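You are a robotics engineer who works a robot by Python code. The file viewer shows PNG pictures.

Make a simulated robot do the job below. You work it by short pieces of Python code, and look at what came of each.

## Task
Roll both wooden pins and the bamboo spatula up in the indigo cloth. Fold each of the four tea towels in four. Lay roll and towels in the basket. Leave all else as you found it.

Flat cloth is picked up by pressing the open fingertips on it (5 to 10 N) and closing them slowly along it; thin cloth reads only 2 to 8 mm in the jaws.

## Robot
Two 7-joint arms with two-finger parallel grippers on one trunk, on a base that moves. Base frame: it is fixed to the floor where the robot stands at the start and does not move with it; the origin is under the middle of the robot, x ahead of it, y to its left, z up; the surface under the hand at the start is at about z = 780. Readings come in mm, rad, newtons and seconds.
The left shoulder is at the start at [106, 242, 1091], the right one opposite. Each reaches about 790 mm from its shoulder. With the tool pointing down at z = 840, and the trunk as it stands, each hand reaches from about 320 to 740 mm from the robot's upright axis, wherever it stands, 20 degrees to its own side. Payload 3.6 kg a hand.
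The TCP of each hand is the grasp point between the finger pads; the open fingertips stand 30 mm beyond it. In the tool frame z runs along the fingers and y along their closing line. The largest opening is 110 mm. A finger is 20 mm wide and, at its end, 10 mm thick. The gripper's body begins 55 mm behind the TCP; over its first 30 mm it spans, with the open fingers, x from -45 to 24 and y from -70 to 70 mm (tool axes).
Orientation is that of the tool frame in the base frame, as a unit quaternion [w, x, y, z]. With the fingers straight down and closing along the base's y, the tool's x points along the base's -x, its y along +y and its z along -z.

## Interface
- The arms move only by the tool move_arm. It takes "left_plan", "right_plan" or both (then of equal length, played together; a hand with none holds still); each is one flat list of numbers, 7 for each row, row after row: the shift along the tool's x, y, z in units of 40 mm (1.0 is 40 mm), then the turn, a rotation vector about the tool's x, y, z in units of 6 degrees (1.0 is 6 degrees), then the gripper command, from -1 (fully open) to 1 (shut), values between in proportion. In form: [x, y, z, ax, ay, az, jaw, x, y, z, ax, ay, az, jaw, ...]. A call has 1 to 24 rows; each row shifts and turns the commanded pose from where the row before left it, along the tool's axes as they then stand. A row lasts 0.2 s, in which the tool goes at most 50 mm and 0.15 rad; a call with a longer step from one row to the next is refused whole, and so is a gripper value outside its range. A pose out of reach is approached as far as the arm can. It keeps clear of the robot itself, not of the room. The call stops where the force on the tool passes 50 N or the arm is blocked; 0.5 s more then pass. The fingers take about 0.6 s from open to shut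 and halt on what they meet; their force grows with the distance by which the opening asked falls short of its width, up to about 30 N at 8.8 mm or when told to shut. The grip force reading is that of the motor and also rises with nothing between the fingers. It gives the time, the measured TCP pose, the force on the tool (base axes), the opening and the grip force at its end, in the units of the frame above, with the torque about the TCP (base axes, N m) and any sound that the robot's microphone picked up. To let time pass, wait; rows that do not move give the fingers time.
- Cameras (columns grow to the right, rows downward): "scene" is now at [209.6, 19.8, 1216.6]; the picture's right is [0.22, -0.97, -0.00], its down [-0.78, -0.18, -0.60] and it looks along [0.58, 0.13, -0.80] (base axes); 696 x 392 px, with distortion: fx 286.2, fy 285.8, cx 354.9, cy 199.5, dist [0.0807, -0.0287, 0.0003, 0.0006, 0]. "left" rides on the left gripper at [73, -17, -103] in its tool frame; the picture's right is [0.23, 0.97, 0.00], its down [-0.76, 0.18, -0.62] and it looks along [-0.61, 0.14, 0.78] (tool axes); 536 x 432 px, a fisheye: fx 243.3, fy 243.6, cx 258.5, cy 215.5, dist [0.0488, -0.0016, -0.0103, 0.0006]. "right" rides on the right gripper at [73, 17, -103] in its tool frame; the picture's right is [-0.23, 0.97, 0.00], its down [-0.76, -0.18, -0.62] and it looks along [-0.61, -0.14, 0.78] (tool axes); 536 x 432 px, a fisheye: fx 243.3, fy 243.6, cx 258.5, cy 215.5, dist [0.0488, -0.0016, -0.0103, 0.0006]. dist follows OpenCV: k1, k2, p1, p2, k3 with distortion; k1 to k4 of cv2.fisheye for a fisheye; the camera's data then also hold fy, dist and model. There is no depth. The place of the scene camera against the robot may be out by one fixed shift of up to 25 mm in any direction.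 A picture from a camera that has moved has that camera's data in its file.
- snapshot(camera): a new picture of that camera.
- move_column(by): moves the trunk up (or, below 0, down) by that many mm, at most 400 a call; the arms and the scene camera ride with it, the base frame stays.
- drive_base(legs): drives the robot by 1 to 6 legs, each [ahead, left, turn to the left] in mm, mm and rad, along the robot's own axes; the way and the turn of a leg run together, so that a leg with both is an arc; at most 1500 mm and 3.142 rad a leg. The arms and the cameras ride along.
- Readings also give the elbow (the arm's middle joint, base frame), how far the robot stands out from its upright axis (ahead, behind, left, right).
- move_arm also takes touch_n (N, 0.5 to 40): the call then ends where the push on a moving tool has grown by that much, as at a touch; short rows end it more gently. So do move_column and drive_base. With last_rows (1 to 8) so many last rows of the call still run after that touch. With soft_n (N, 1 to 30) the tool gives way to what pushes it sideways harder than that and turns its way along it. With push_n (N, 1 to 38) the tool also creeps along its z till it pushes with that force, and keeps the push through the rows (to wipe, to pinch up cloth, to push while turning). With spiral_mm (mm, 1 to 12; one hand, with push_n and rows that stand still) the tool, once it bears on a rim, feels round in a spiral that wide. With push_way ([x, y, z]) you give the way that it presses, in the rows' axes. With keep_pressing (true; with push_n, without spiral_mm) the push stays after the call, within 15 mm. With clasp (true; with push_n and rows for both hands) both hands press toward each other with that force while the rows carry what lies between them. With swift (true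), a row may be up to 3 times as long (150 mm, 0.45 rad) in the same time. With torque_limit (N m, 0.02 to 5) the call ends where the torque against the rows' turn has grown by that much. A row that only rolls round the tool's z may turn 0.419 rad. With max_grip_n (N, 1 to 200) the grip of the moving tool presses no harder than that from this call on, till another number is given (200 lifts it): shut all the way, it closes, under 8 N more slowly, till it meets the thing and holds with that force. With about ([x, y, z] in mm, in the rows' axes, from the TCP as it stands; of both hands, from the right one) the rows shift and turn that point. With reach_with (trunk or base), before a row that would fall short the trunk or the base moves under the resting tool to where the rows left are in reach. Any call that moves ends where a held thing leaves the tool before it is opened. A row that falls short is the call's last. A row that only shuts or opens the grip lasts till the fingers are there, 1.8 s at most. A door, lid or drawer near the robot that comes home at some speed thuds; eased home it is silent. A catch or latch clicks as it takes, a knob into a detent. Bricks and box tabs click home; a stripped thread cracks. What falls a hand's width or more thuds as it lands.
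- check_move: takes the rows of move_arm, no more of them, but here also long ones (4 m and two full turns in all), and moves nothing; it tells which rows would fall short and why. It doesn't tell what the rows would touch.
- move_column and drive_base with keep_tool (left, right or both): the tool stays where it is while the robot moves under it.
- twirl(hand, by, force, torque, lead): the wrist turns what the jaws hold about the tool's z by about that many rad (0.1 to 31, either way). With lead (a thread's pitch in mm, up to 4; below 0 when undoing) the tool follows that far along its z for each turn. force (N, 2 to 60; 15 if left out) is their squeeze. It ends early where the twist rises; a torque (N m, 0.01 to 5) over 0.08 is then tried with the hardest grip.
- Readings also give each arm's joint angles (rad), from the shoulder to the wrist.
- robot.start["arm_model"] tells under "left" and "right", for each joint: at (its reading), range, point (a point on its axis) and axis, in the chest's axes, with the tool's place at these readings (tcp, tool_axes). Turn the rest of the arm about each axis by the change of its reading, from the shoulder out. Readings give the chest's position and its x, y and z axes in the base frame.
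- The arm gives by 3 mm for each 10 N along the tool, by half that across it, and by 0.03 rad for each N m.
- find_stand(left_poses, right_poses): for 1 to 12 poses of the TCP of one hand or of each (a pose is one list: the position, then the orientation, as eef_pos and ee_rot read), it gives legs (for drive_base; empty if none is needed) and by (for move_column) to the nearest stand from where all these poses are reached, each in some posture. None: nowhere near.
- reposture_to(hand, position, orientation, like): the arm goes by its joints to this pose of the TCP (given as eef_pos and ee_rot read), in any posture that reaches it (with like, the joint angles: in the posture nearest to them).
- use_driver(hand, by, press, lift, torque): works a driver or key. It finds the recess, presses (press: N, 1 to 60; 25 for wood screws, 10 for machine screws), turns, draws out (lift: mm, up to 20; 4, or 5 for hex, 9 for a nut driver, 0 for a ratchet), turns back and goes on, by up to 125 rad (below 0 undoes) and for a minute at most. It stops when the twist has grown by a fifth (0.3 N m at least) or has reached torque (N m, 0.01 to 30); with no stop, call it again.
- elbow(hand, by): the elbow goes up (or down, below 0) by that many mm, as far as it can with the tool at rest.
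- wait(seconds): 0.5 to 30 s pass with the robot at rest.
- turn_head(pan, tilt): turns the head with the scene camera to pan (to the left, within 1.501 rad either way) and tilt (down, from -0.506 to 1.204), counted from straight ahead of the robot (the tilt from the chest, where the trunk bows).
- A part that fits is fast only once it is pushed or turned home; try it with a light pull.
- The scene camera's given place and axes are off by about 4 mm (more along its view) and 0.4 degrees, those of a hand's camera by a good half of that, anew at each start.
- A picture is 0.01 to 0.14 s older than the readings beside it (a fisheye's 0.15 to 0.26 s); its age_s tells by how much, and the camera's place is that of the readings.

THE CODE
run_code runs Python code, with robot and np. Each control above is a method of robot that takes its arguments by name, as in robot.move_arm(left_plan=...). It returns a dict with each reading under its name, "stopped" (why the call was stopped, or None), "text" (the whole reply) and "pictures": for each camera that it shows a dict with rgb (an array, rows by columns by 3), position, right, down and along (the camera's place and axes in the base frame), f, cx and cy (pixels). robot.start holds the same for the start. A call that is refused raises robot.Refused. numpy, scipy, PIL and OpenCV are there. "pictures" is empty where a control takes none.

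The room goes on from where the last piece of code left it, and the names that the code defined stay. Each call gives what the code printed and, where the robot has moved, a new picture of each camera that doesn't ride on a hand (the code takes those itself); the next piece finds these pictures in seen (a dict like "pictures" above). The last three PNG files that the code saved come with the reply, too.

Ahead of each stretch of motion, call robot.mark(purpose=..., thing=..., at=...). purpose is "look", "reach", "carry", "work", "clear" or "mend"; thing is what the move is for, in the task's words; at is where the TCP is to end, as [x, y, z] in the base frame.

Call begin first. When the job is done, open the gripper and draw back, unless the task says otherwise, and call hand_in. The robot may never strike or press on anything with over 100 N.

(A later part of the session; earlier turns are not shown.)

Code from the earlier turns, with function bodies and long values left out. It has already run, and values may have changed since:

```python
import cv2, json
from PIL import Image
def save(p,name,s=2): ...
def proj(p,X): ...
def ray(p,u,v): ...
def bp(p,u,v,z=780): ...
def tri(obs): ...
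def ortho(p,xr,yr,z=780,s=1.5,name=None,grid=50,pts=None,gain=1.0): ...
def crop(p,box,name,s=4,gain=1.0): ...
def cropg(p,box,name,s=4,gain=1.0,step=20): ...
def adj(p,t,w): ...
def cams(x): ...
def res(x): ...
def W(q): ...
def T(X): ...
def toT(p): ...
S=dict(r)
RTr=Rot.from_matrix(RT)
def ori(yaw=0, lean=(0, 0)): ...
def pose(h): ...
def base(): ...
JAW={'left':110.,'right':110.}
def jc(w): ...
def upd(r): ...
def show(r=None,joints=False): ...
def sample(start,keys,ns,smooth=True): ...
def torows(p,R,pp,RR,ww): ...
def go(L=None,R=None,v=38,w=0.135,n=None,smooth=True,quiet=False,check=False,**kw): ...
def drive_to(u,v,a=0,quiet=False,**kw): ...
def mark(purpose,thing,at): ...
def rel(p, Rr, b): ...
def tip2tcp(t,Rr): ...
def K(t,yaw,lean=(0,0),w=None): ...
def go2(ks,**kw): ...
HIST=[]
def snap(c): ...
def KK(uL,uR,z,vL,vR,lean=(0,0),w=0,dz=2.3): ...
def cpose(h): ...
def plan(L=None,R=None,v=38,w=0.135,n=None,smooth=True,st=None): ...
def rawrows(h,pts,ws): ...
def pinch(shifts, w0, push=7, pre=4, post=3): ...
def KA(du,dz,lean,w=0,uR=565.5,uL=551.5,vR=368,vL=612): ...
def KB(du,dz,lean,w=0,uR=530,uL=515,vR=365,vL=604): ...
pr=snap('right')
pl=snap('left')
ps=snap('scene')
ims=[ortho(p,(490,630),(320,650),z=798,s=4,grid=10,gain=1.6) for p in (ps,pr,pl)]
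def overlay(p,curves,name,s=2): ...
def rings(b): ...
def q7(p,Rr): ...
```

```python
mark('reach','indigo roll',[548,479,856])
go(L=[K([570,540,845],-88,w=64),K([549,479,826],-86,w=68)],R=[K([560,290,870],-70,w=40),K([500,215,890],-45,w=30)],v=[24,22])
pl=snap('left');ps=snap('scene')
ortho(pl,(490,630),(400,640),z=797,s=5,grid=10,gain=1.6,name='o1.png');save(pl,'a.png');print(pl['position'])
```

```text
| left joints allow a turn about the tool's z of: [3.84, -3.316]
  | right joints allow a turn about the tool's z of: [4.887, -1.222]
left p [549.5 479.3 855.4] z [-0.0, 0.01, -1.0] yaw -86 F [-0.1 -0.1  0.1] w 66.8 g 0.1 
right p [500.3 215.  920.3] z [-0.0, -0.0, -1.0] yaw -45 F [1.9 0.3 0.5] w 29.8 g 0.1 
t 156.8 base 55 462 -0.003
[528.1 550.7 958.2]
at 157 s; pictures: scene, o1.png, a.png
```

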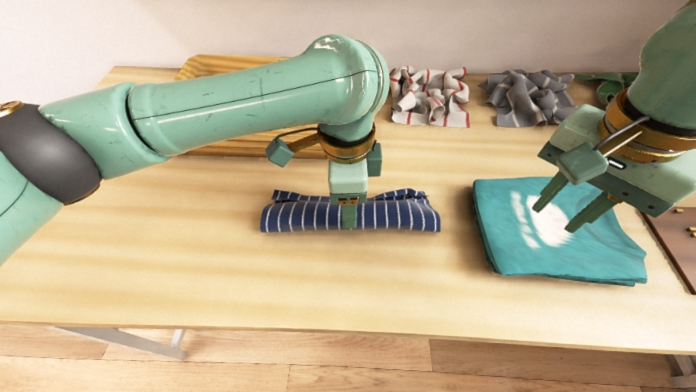

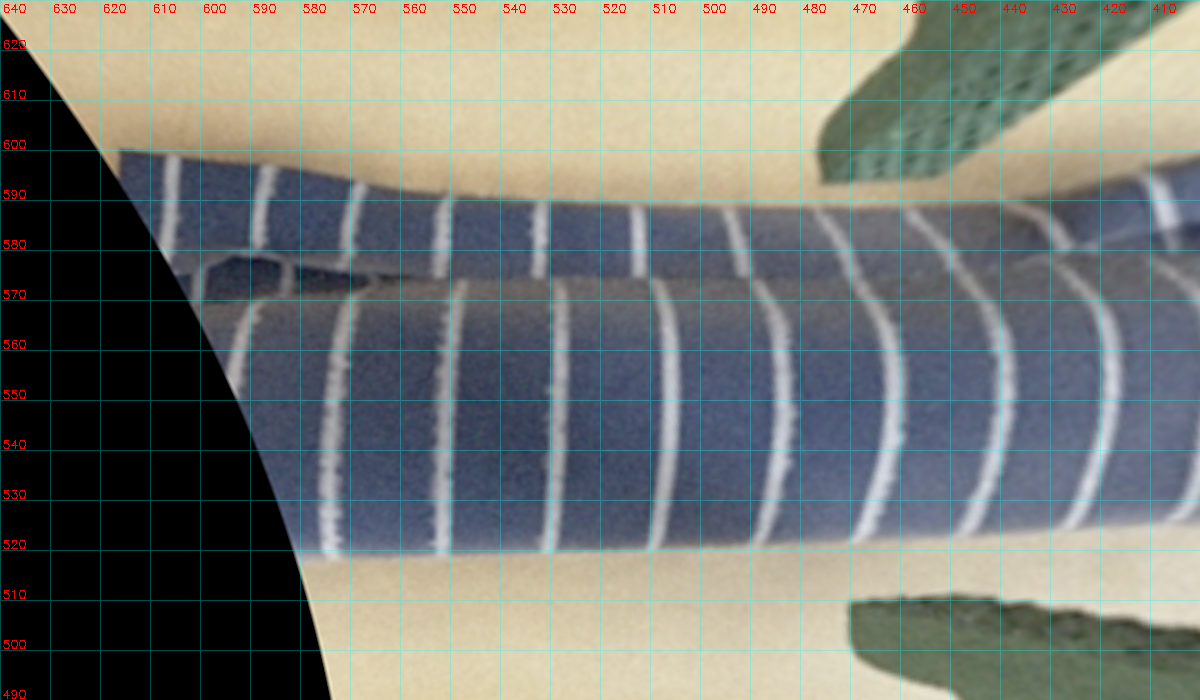

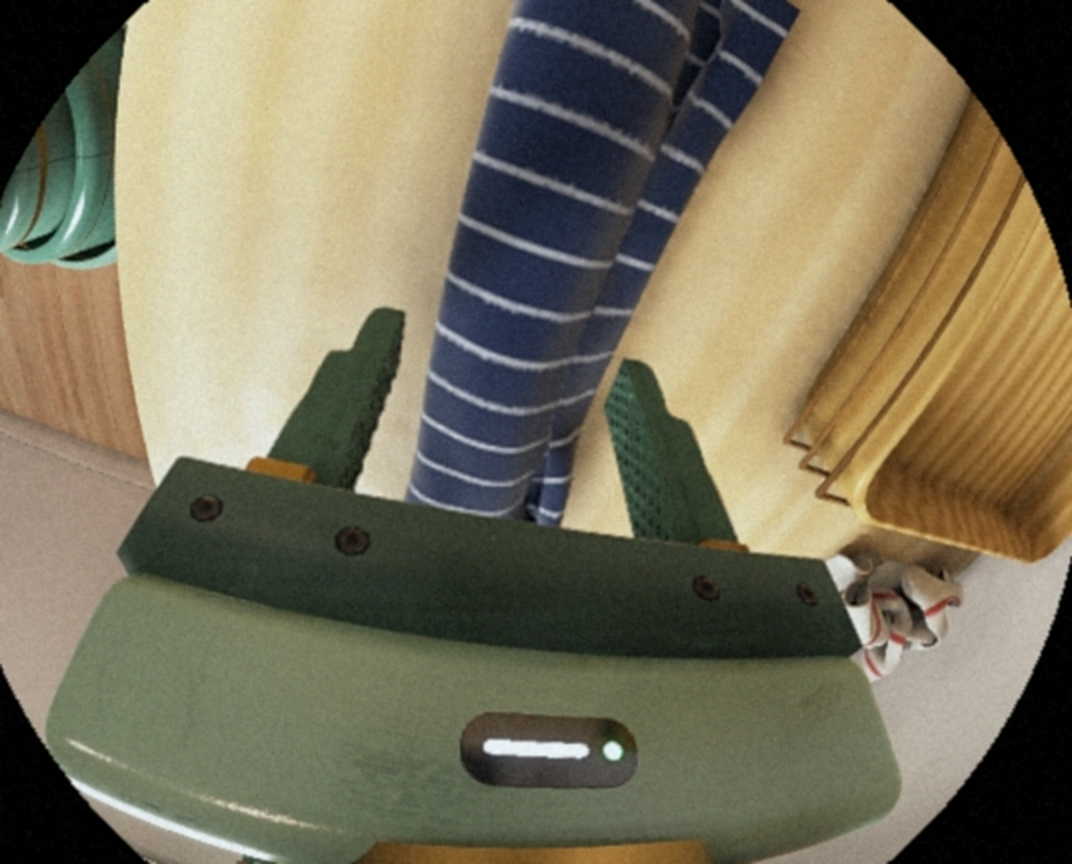

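```python
go(L=[K([546.5,479,812],-86.5,w=61),K([546.5,479,790],-86.5,w=61)],v=[8,5])
go(L=[K([548.5,479,790],-86.5,w=0)],n=[1],max_grip_n=15,quiet=True)
go(L=[(None,None,0)],n=[1])
pl=snap('left');save(pl,'b.png')
```

```text
| left joints allow a turn about the tool's z of: [3.84, -2.618]
left p [546.4 479.1 820.3] z [0.0, -0.0, -1.0] yaw -86 F [ 0.2 -0.   0.4] w 61.6 g 0.6 
right p [500.5 215.2 920.5] z [-0.0, -0.0, -1.0] yaw -45 F [ 2.2 -0.1  0.5] w 29.8 g 0.0 
t 158.5 base 55 462 -0.003
  | left joints allow a turn about the tool's z of: [3.84, -2.618]
left p [548.1 478.7 821.3] z [-0.01, -0.0, -1.0] yaw -87 F [-0.7 -1.1  3.6] w 45.2 g 13.1 
right p [500.2 215.  920.6] z [-0.0, -0.0, -1.0] yaw -45 F [2.  0.2 0.5] w 29.8 g 0.0 
t 160.2 base 55 462 -0.003
at 160 s; pictures: scene, b.png
```

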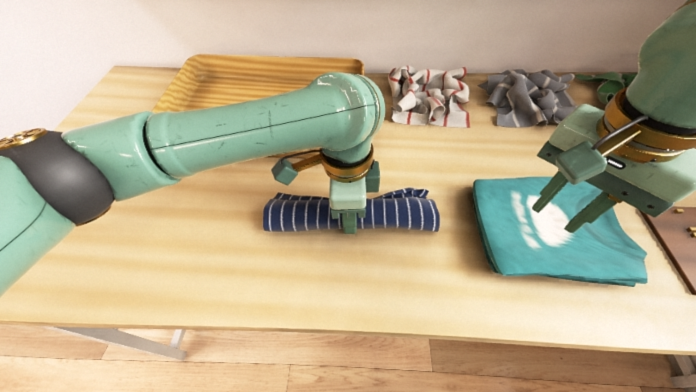

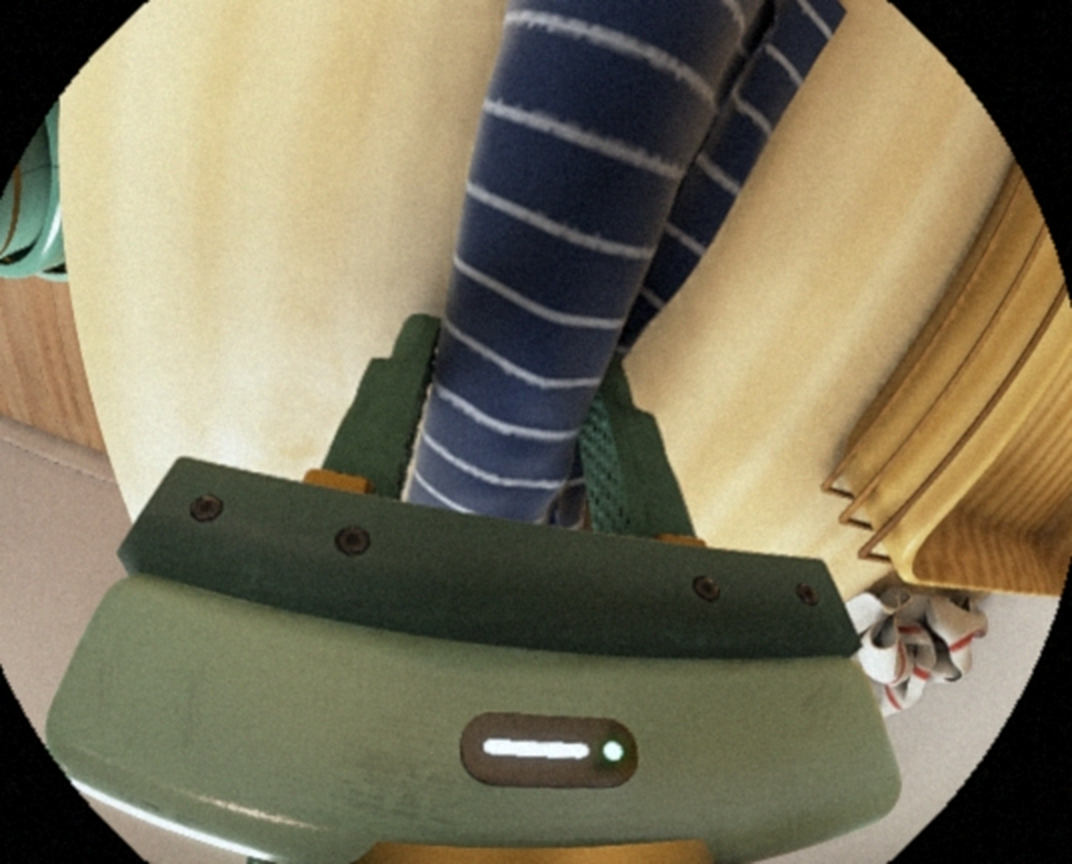

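```python
ps=snap('scene');cropg(ps,(250,170,450,250),'c.png',9,gain=1.6)
cropg(HIST[-3][2],(250,170,450,250),'a.png',9,gain=1.6) if HIST[-3][0]=='scene' else print([h[0] for h in HIST[-5:]])
```

```text
at 160 s; pictures: c.png, a.png
```

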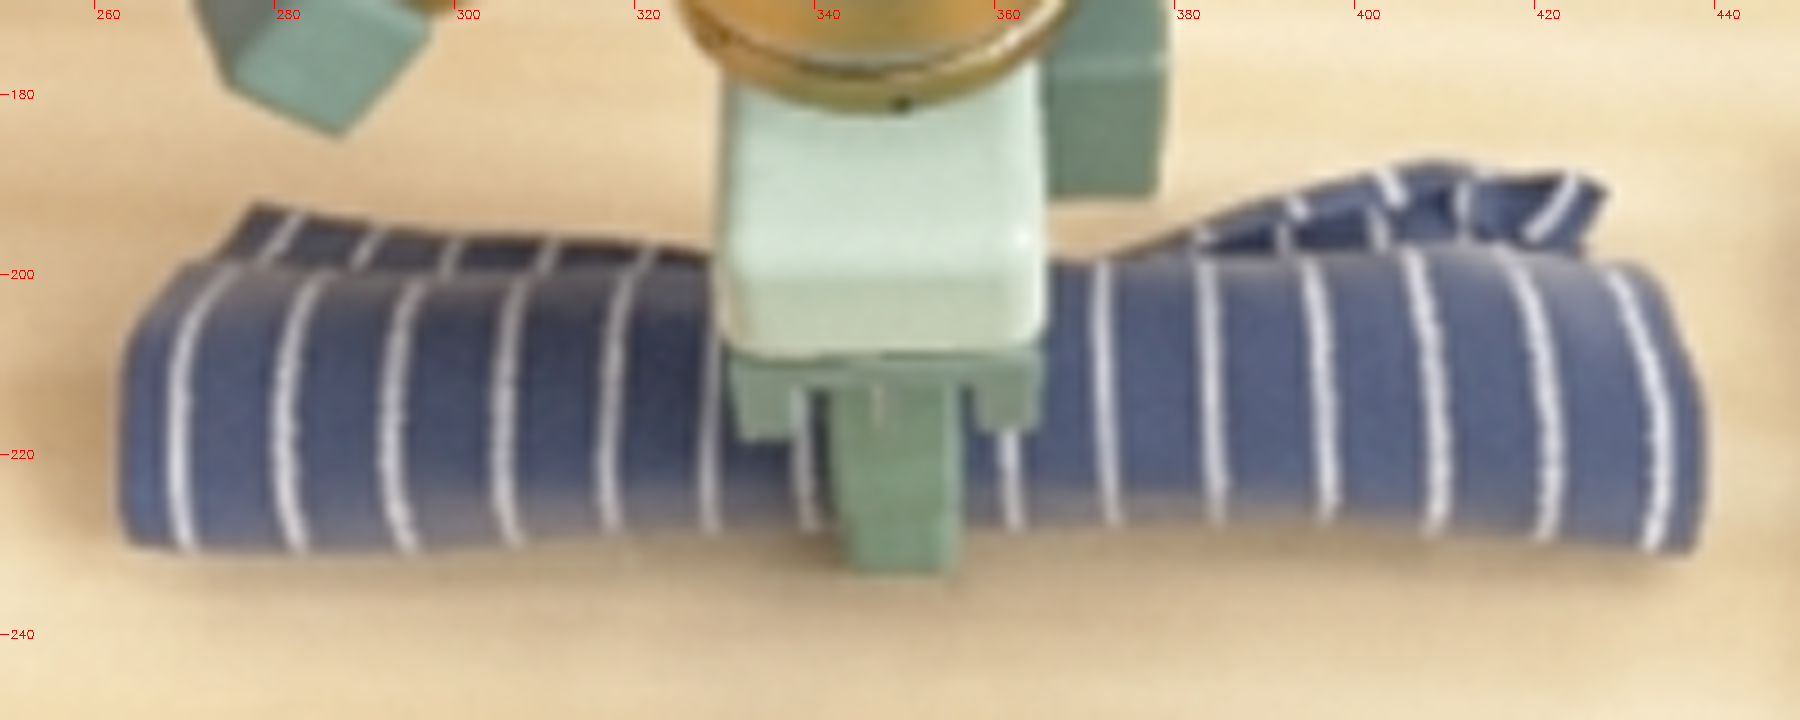

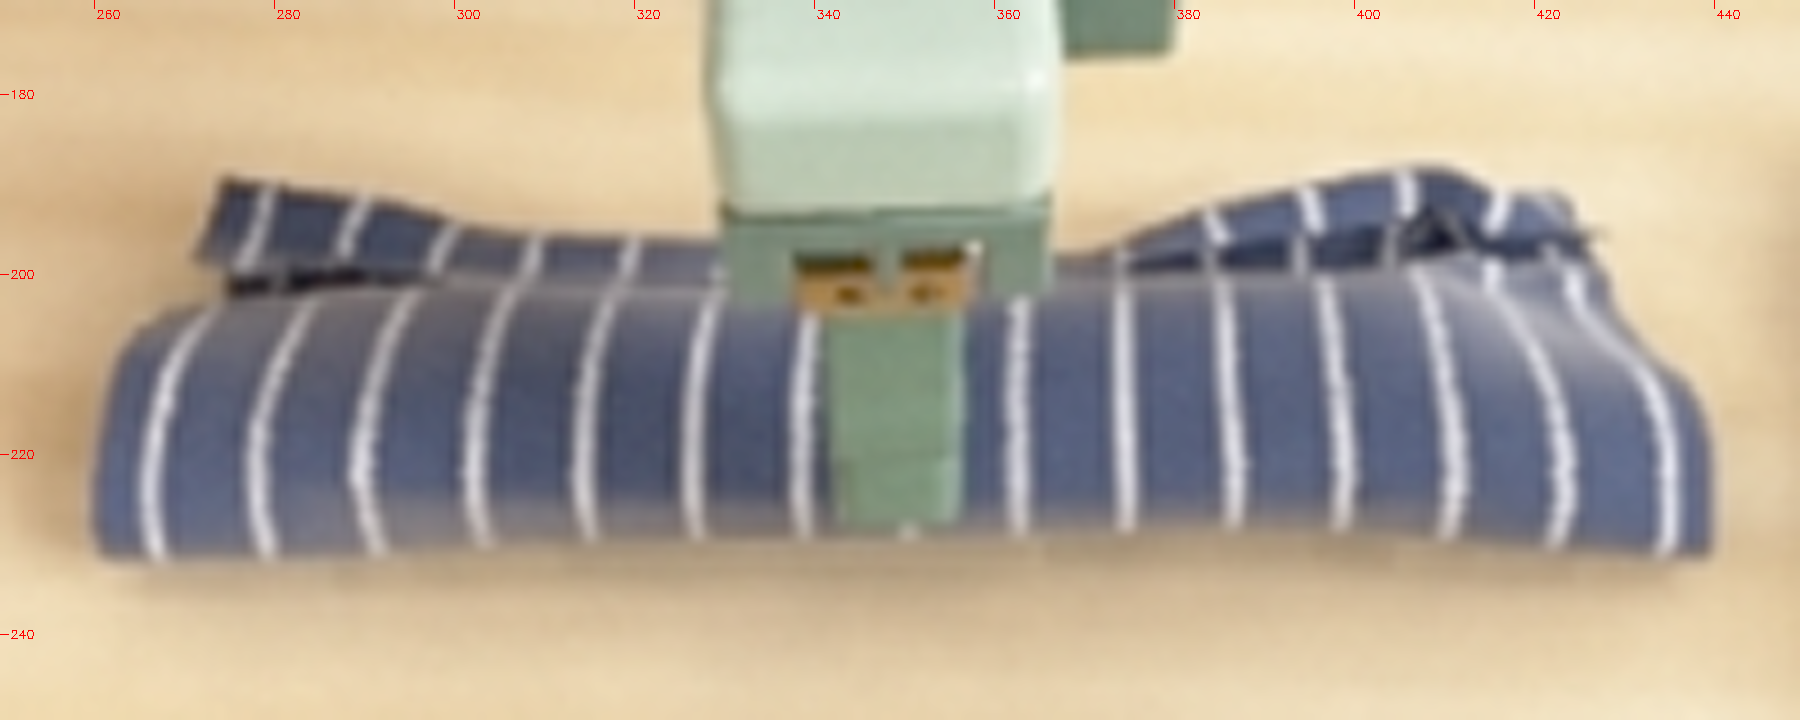

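```python
mark('carry','indigo roll',[920,680,826])
go(L=[K([548,479,805],-86.5,w=0),K([555,490,900],-87,w=0)],v=[5,16],max_grip_n=10)
pl=snap('left');ps=snap('scene');save(pl,'b.png');cropg(ps,(220,110,480,270),'c.png',6,gain=1.4)
```

```text
STOPPED: stopped in row 8 (left hand): the held thing left the tool; the commanded pose is now the measured one
  | left joints allow a turn about the tool's z of: [4.014, -3.316]
  | stopped in row 8 (left hand): the held thing left the tool; the commanded pose is now the measured one
left p [551.5 484.1 879.6] z [0.0, -0.0, -1.0] yaw -87 F [ 0.5  0.3 -0.1] w 22.0 g 0.0 
right p [500.5 215.2 920.4] z [-0.0, -0.0, -1.0] yaw -45 F [1.8 0.3 0.6] w 29.8 g 0.0 
t 162.3 base 55 462 -0.003
at 163 s; pictures: scene, b.png, c.png
```

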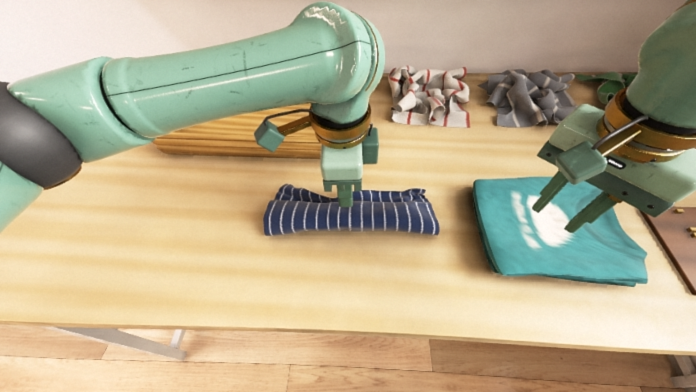

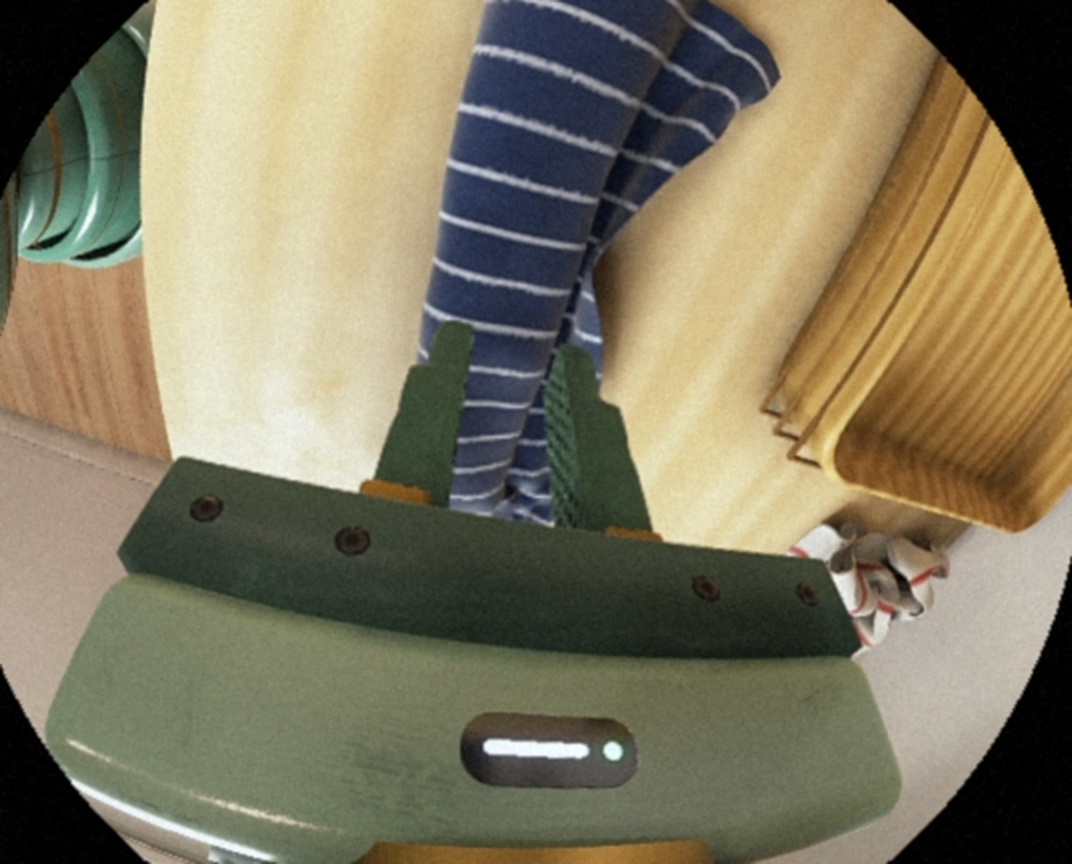

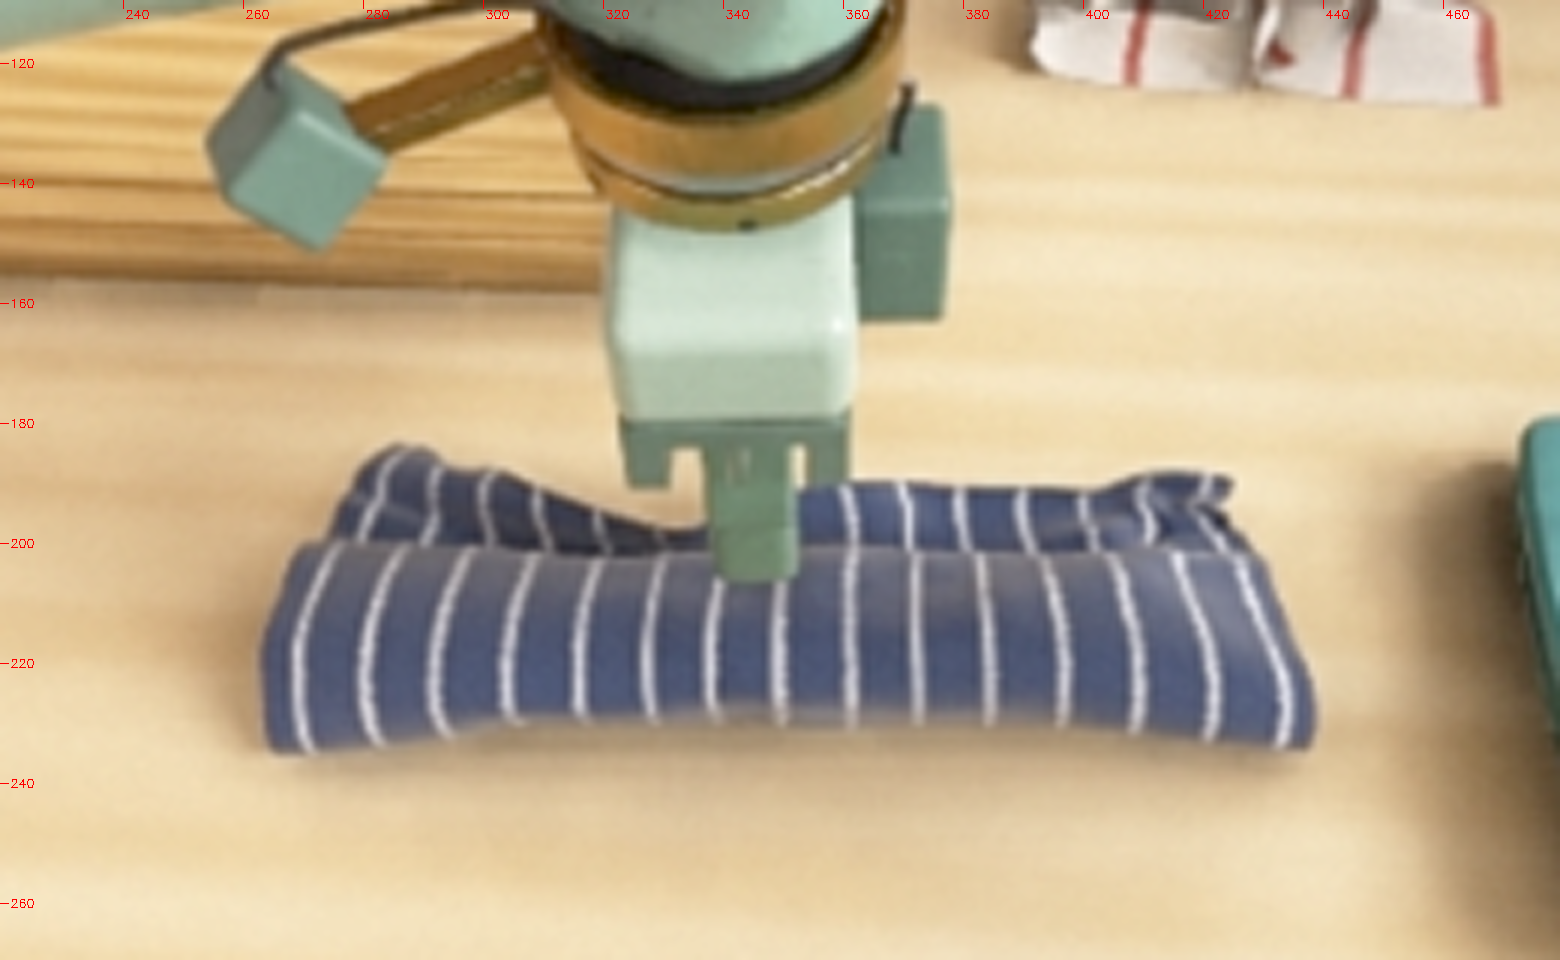

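```python
JAW['left']=22.
ims=[ortho(p,(490,650),(320,650),z=797,s=4,grid=10,gain=1.6) for p in (ps,pl)]
Image.fromarray(np.vstack(ims)).save('o1.png')
cropg(pl,(190,0,410,270),'a.png',5,gain=1.8)
```

```text
at 163 s; pictures: o1.png, a.png
```

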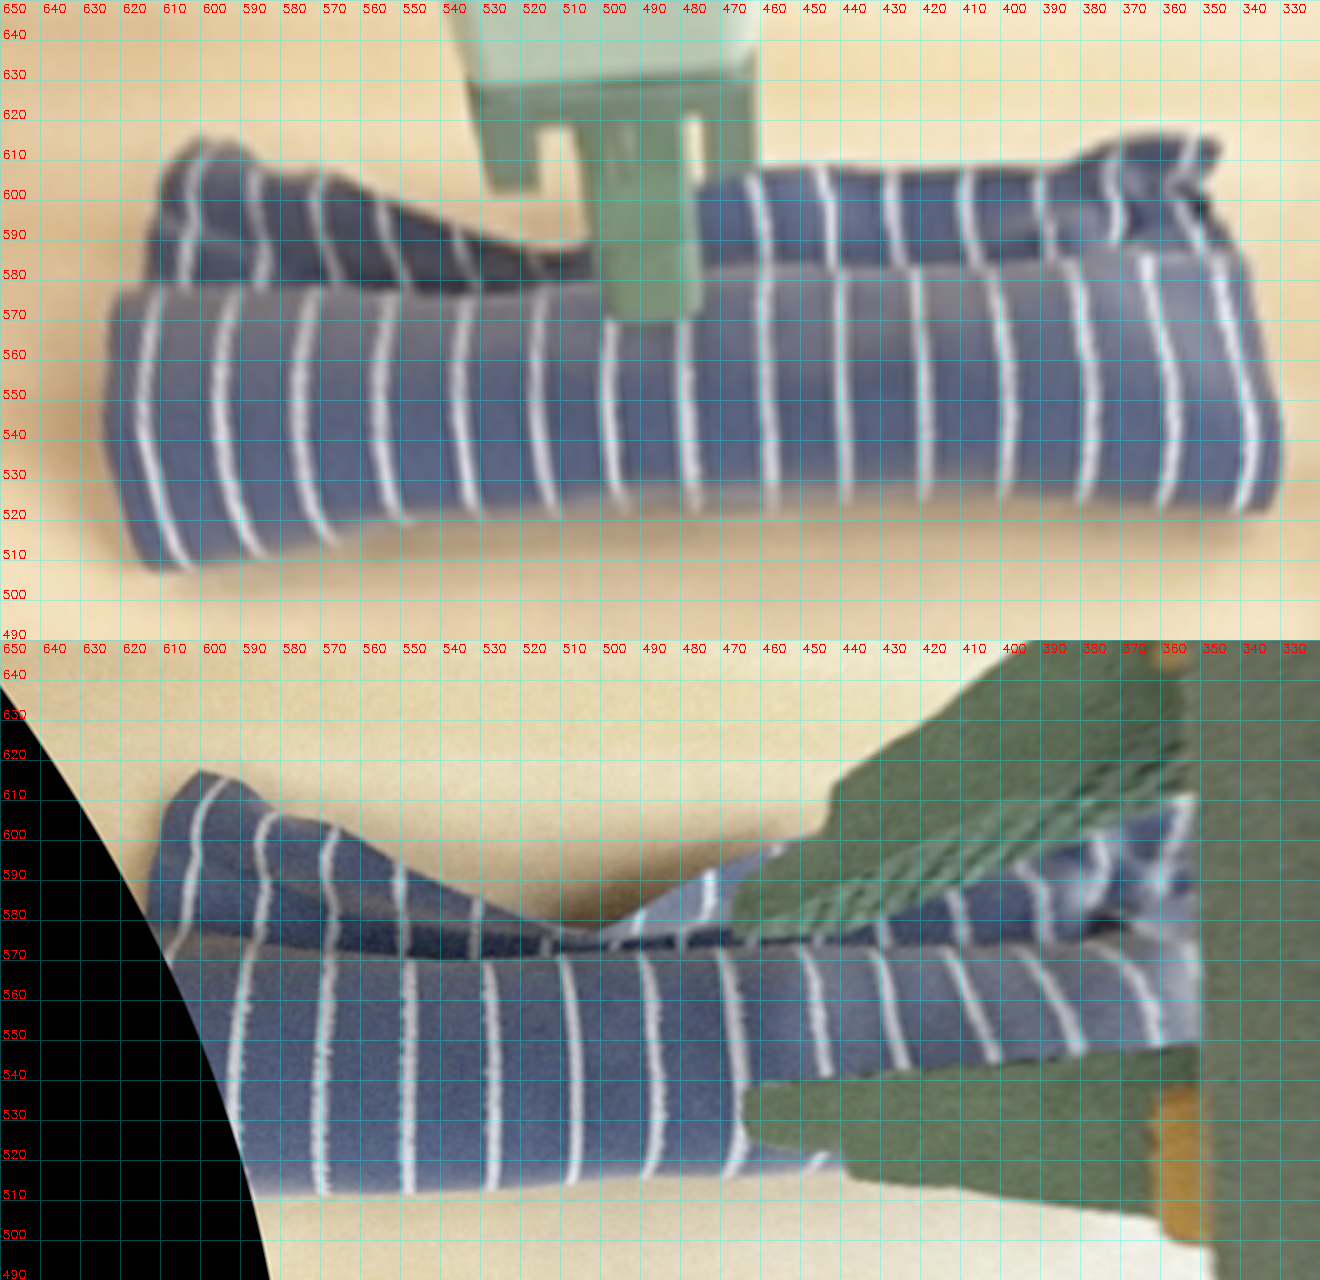

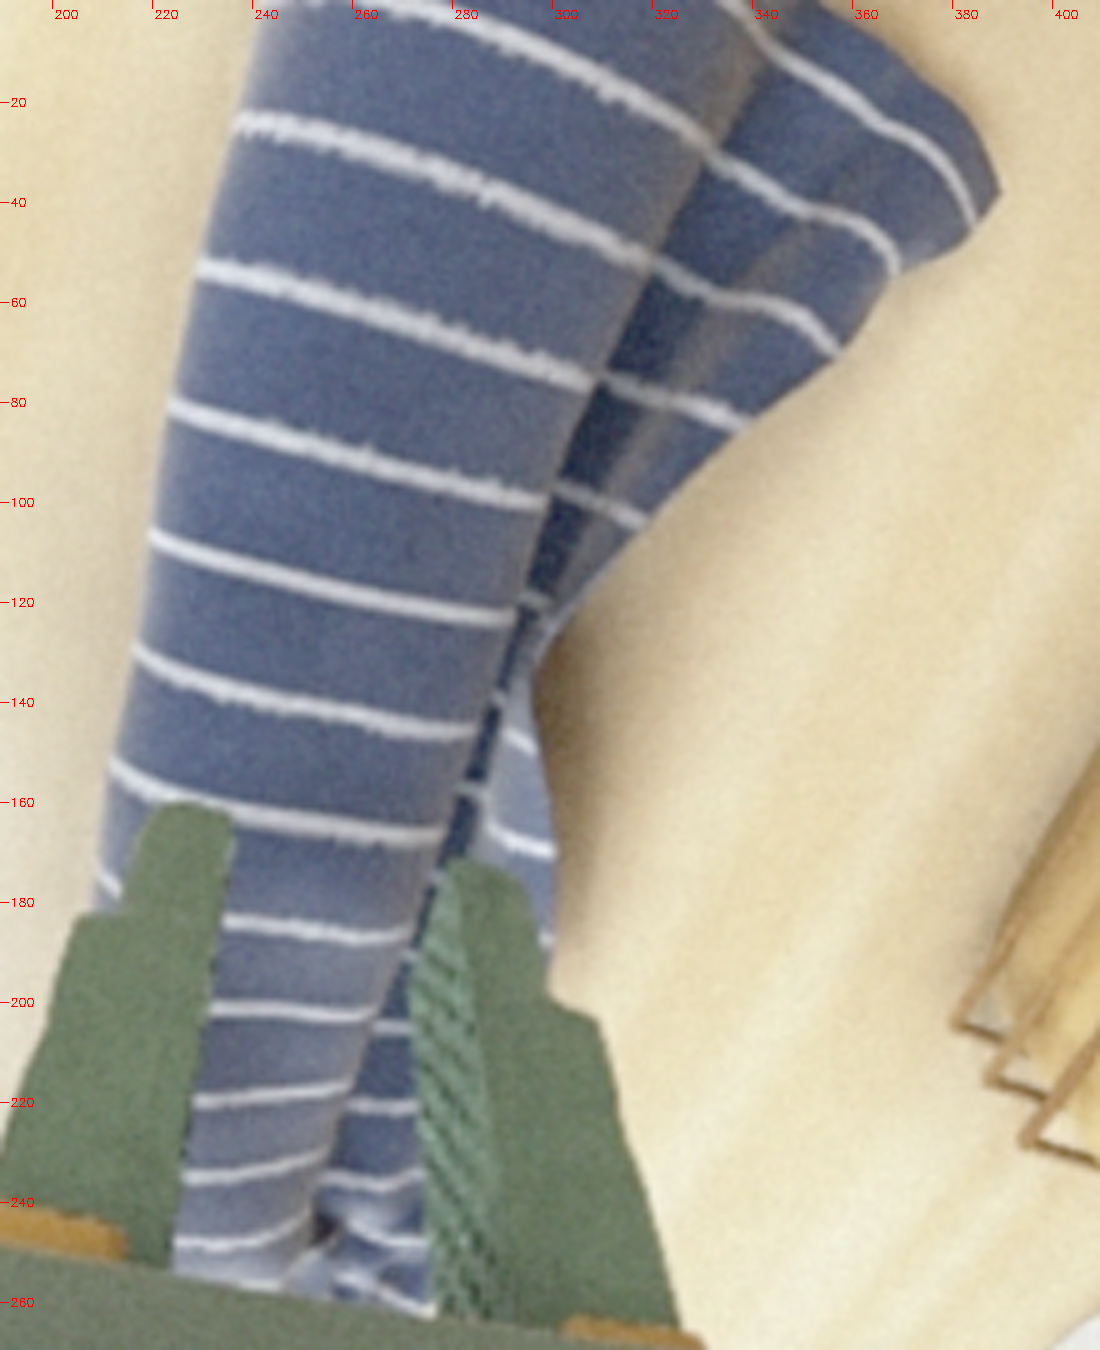

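```python
mark('mend','indigo roll',[544,486,818])
go(L=[K([543,486,822],-88,w=66),K([543,486,800],-88,w=66),K([543,486,787],-88,w=66)],v=[12,10,4])
for wv in (58,54):
    go(L=[([543.5,486,817],None,wv)],n=[1],max_grip_n=8,quiet=True); print(wv,S['left_grip_width'],S['left_grasp_force'],T(S['left_wrist_force']))
pl=snap('left');ps=snap('scene');save(pl,'b.png');cropg(ps,(250,170,450,250),'c.png',9,gain=1.6)
```

```text
| left joints allow a turn about the tool's z of: [3.84, -2.618]
left p [542.4 486.  817.1] z [-0.0, -0.0, -1.0] yaw -88 F [ 0.   0.  -0.1] w 66.2 g 0.0 
right p [500.4 215.2 920.6] z [-0.0, -0.0, -1.0] yaw -45 F [1.7 0.5 0.6] w 29.8 g 0.0 
t 165.0 base 55 462 -0.003
58 60.0 0.0 [ 0.1 -0.1  0.2]
54 54.0 0.1 [0.5 0.1 0.1]
at 167 s; pictures: scene, b.png, c.png
```

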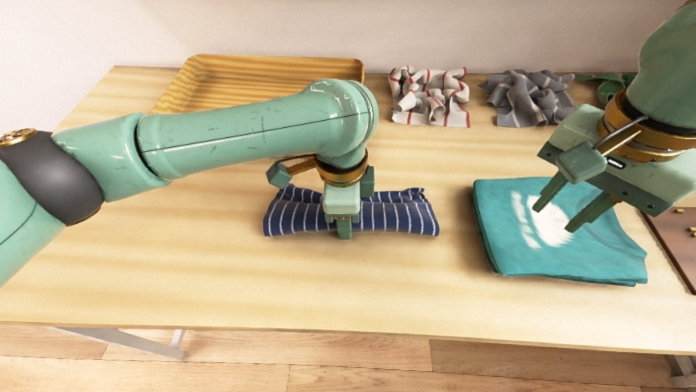

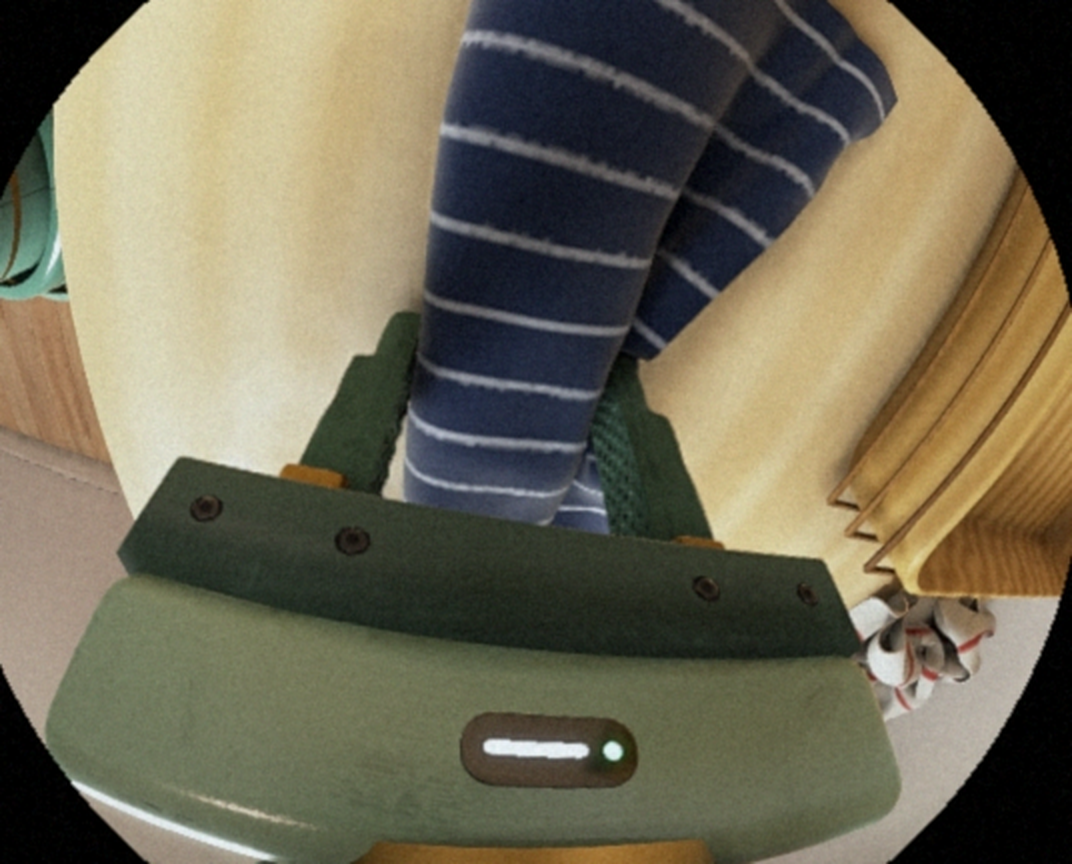

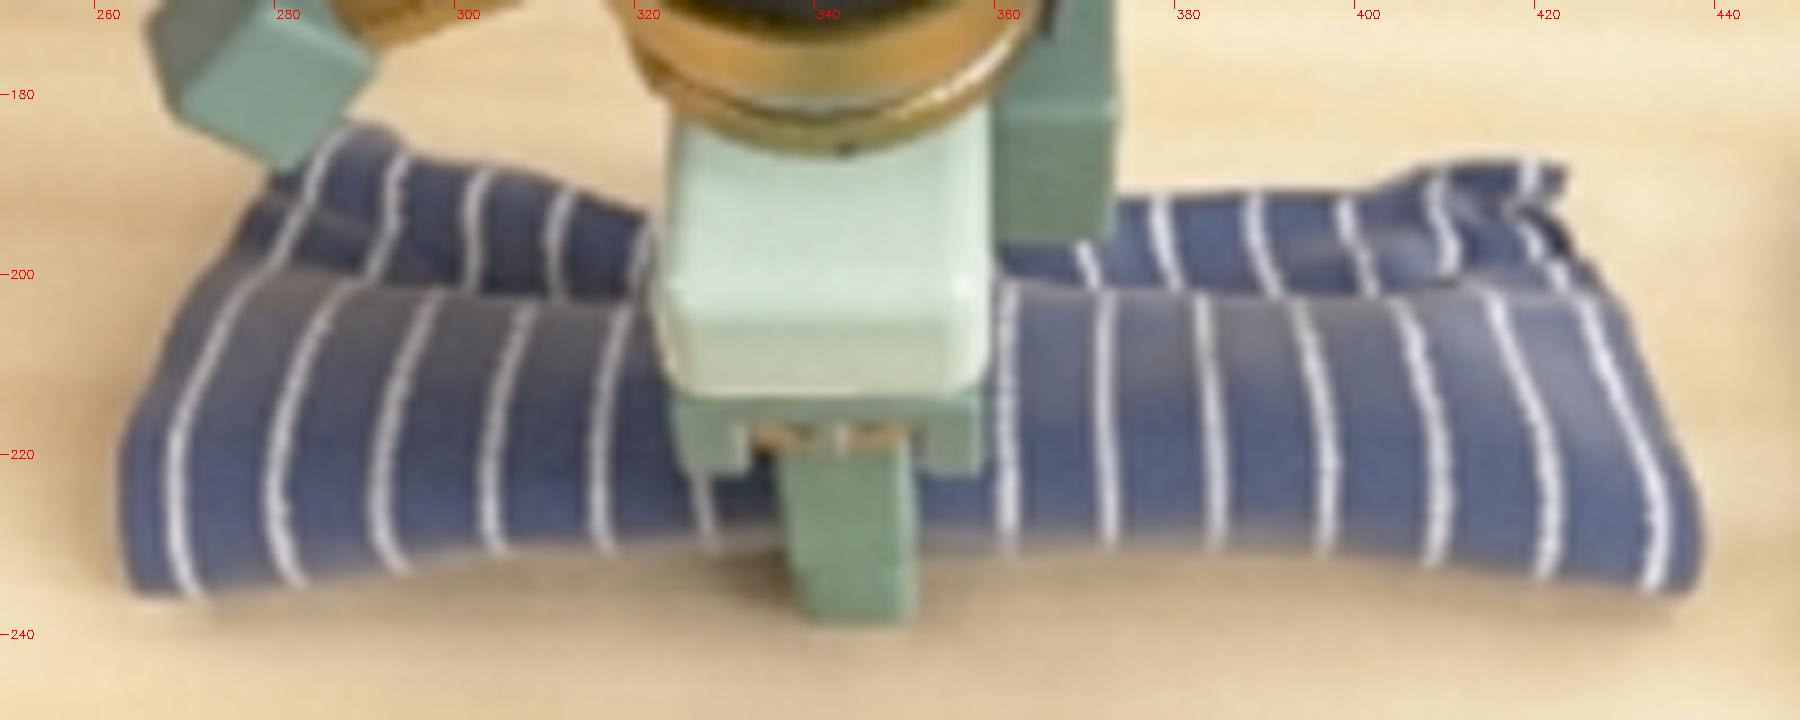

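```python
ps=snap('scene'); pl=snap('left'); pr=snap('right')
save(ps,'s.png'); save(pl,'l.png'); save(pr,'r.png')
print(pose('left'),pose('right'),base(),JAW)
```

```text
(array([543.7, 485.8, 817.1]), Rotation.from_matrix(array([[-0.,  1., -0.],
                            [ 1.,  0., -0.],
                            [-0., -0., -1.]]))) (array([500.5, 215.2, 920.5]), Rotation.from_matrix(array([[-0.7,  0.7, -0. ],
                            [ 0.7,  0.7, -0. ],
                            [ 0. , -0. , -1. ]]))) [ 55.2 462.1  -0. ] {'left': 54.0, 'right': 30.0}
at 167 s; pictures: s.png, l.png, r.png
```

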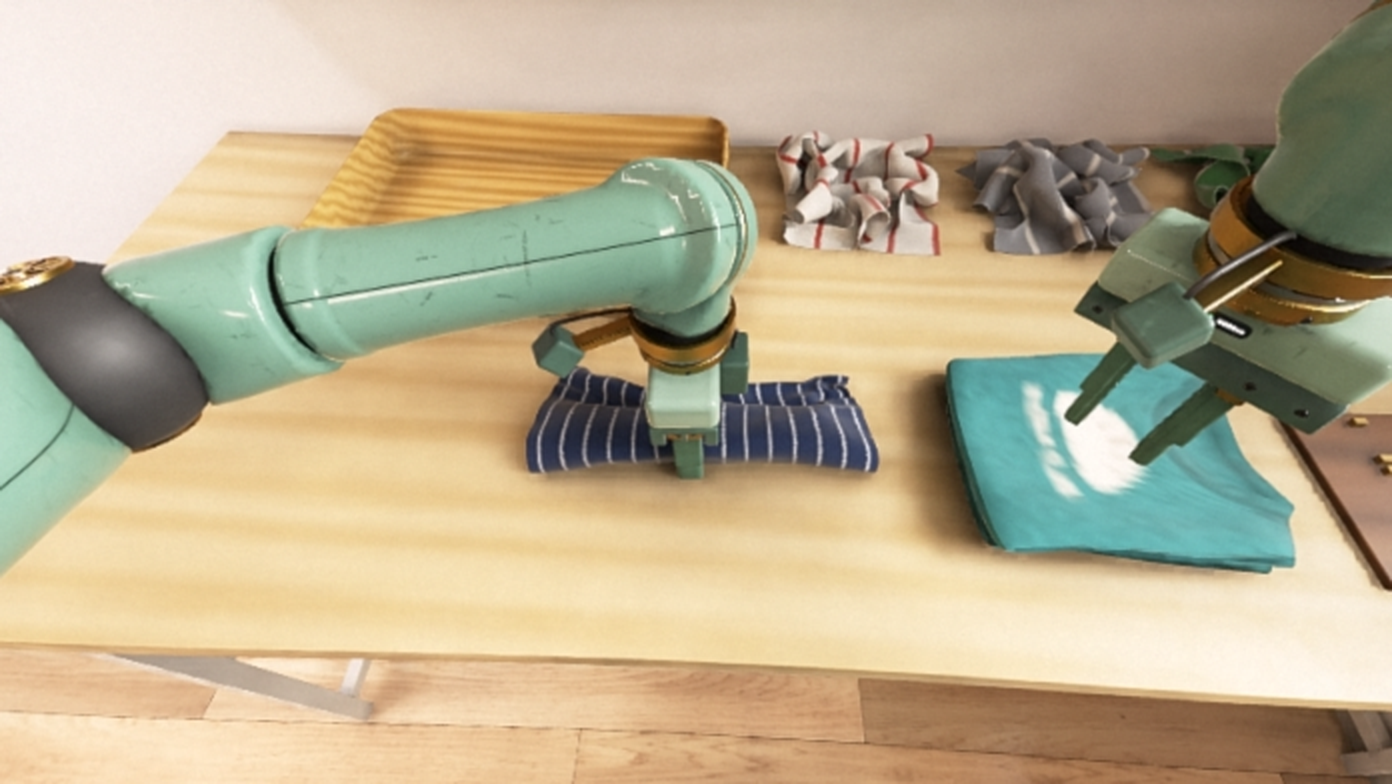

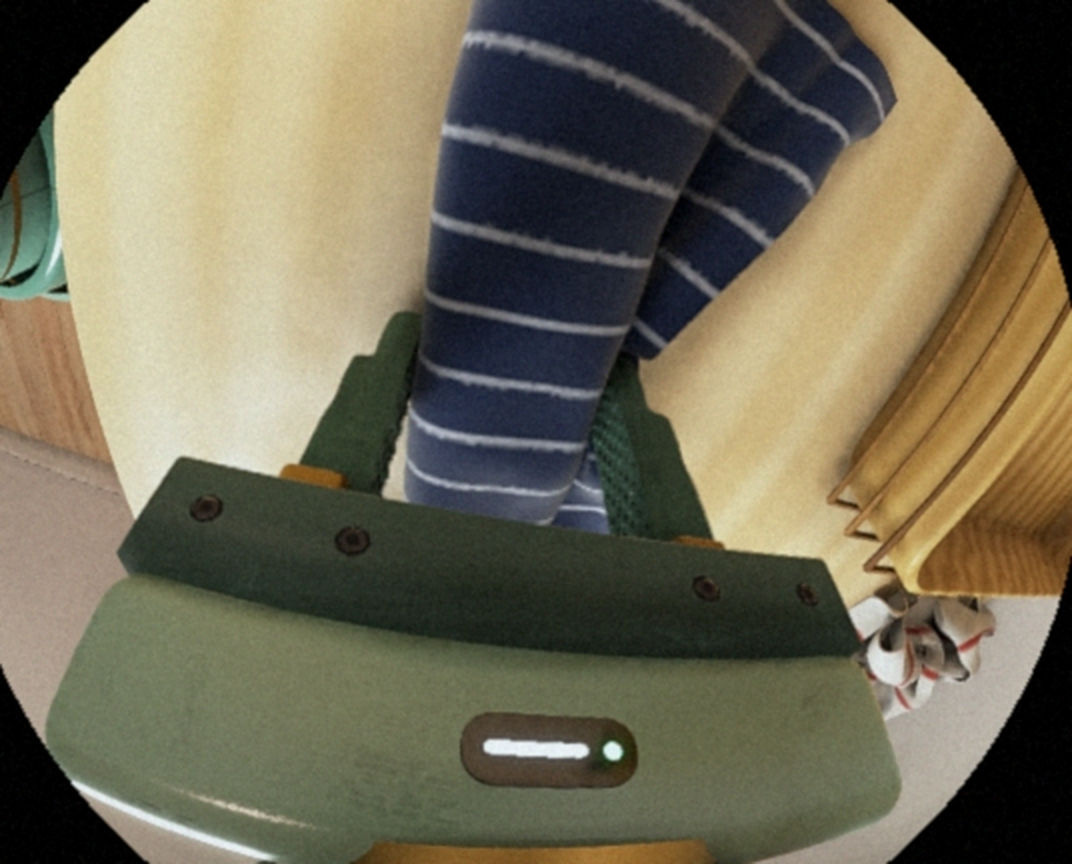

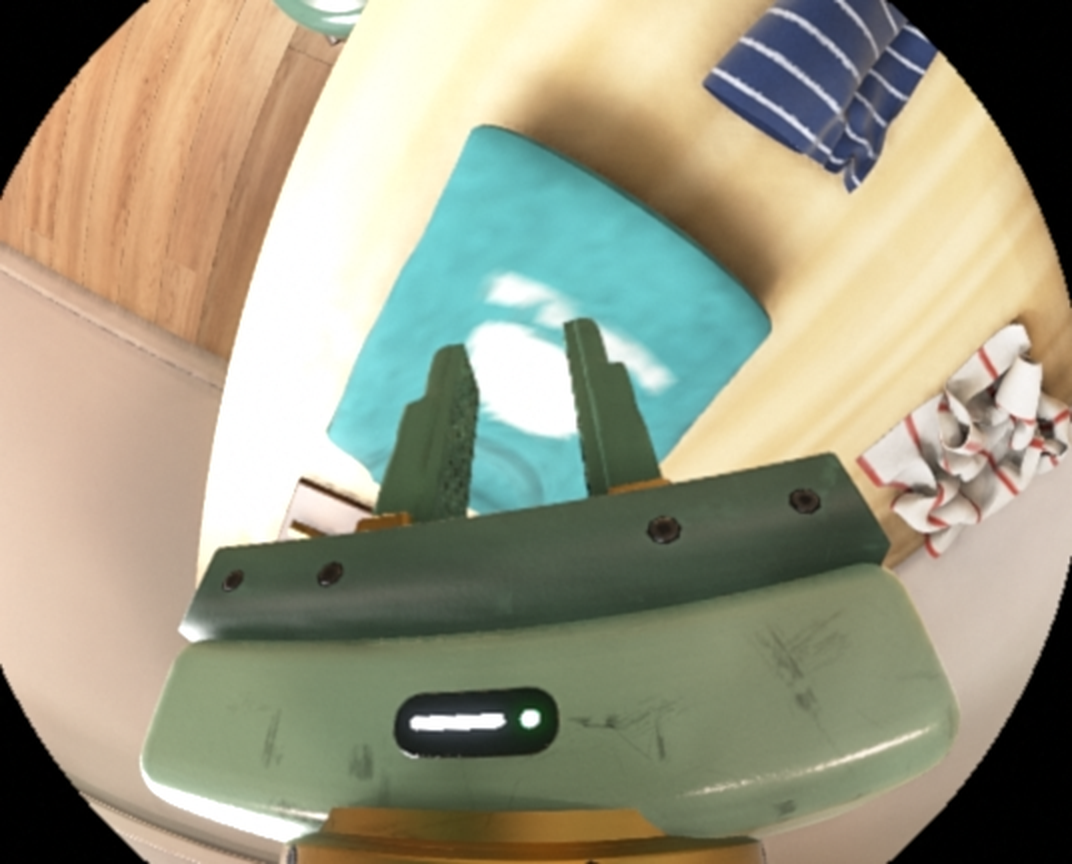

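```python
r=upd(robot.move_arm(left_plan=rawrows('left',[[0,0,0]]*4,[49]*4),max_grip_n=8)); JAW['left']=49.; show(r)
pl=snap('left'); save(pl,'l.png')
```

```text
  | left joints allow a turn about the tool's z of: [3.84, -2.618]
left p [543.9 485.8 816.8] z [-0.0, 0.0, -1.0] yaw -88 F [-0.1 -0.1  0.2] w 49.8 g 5.7 
right p [500.5 215.2 920.6] z [-0.0, -0.0, -1.0] yaw -45 F [1.8 0.2 0.3] w 29.8 g 0.1 
t 167.7 base 55 462 -0.003
at 168 s; pictures: scene, l.png
```

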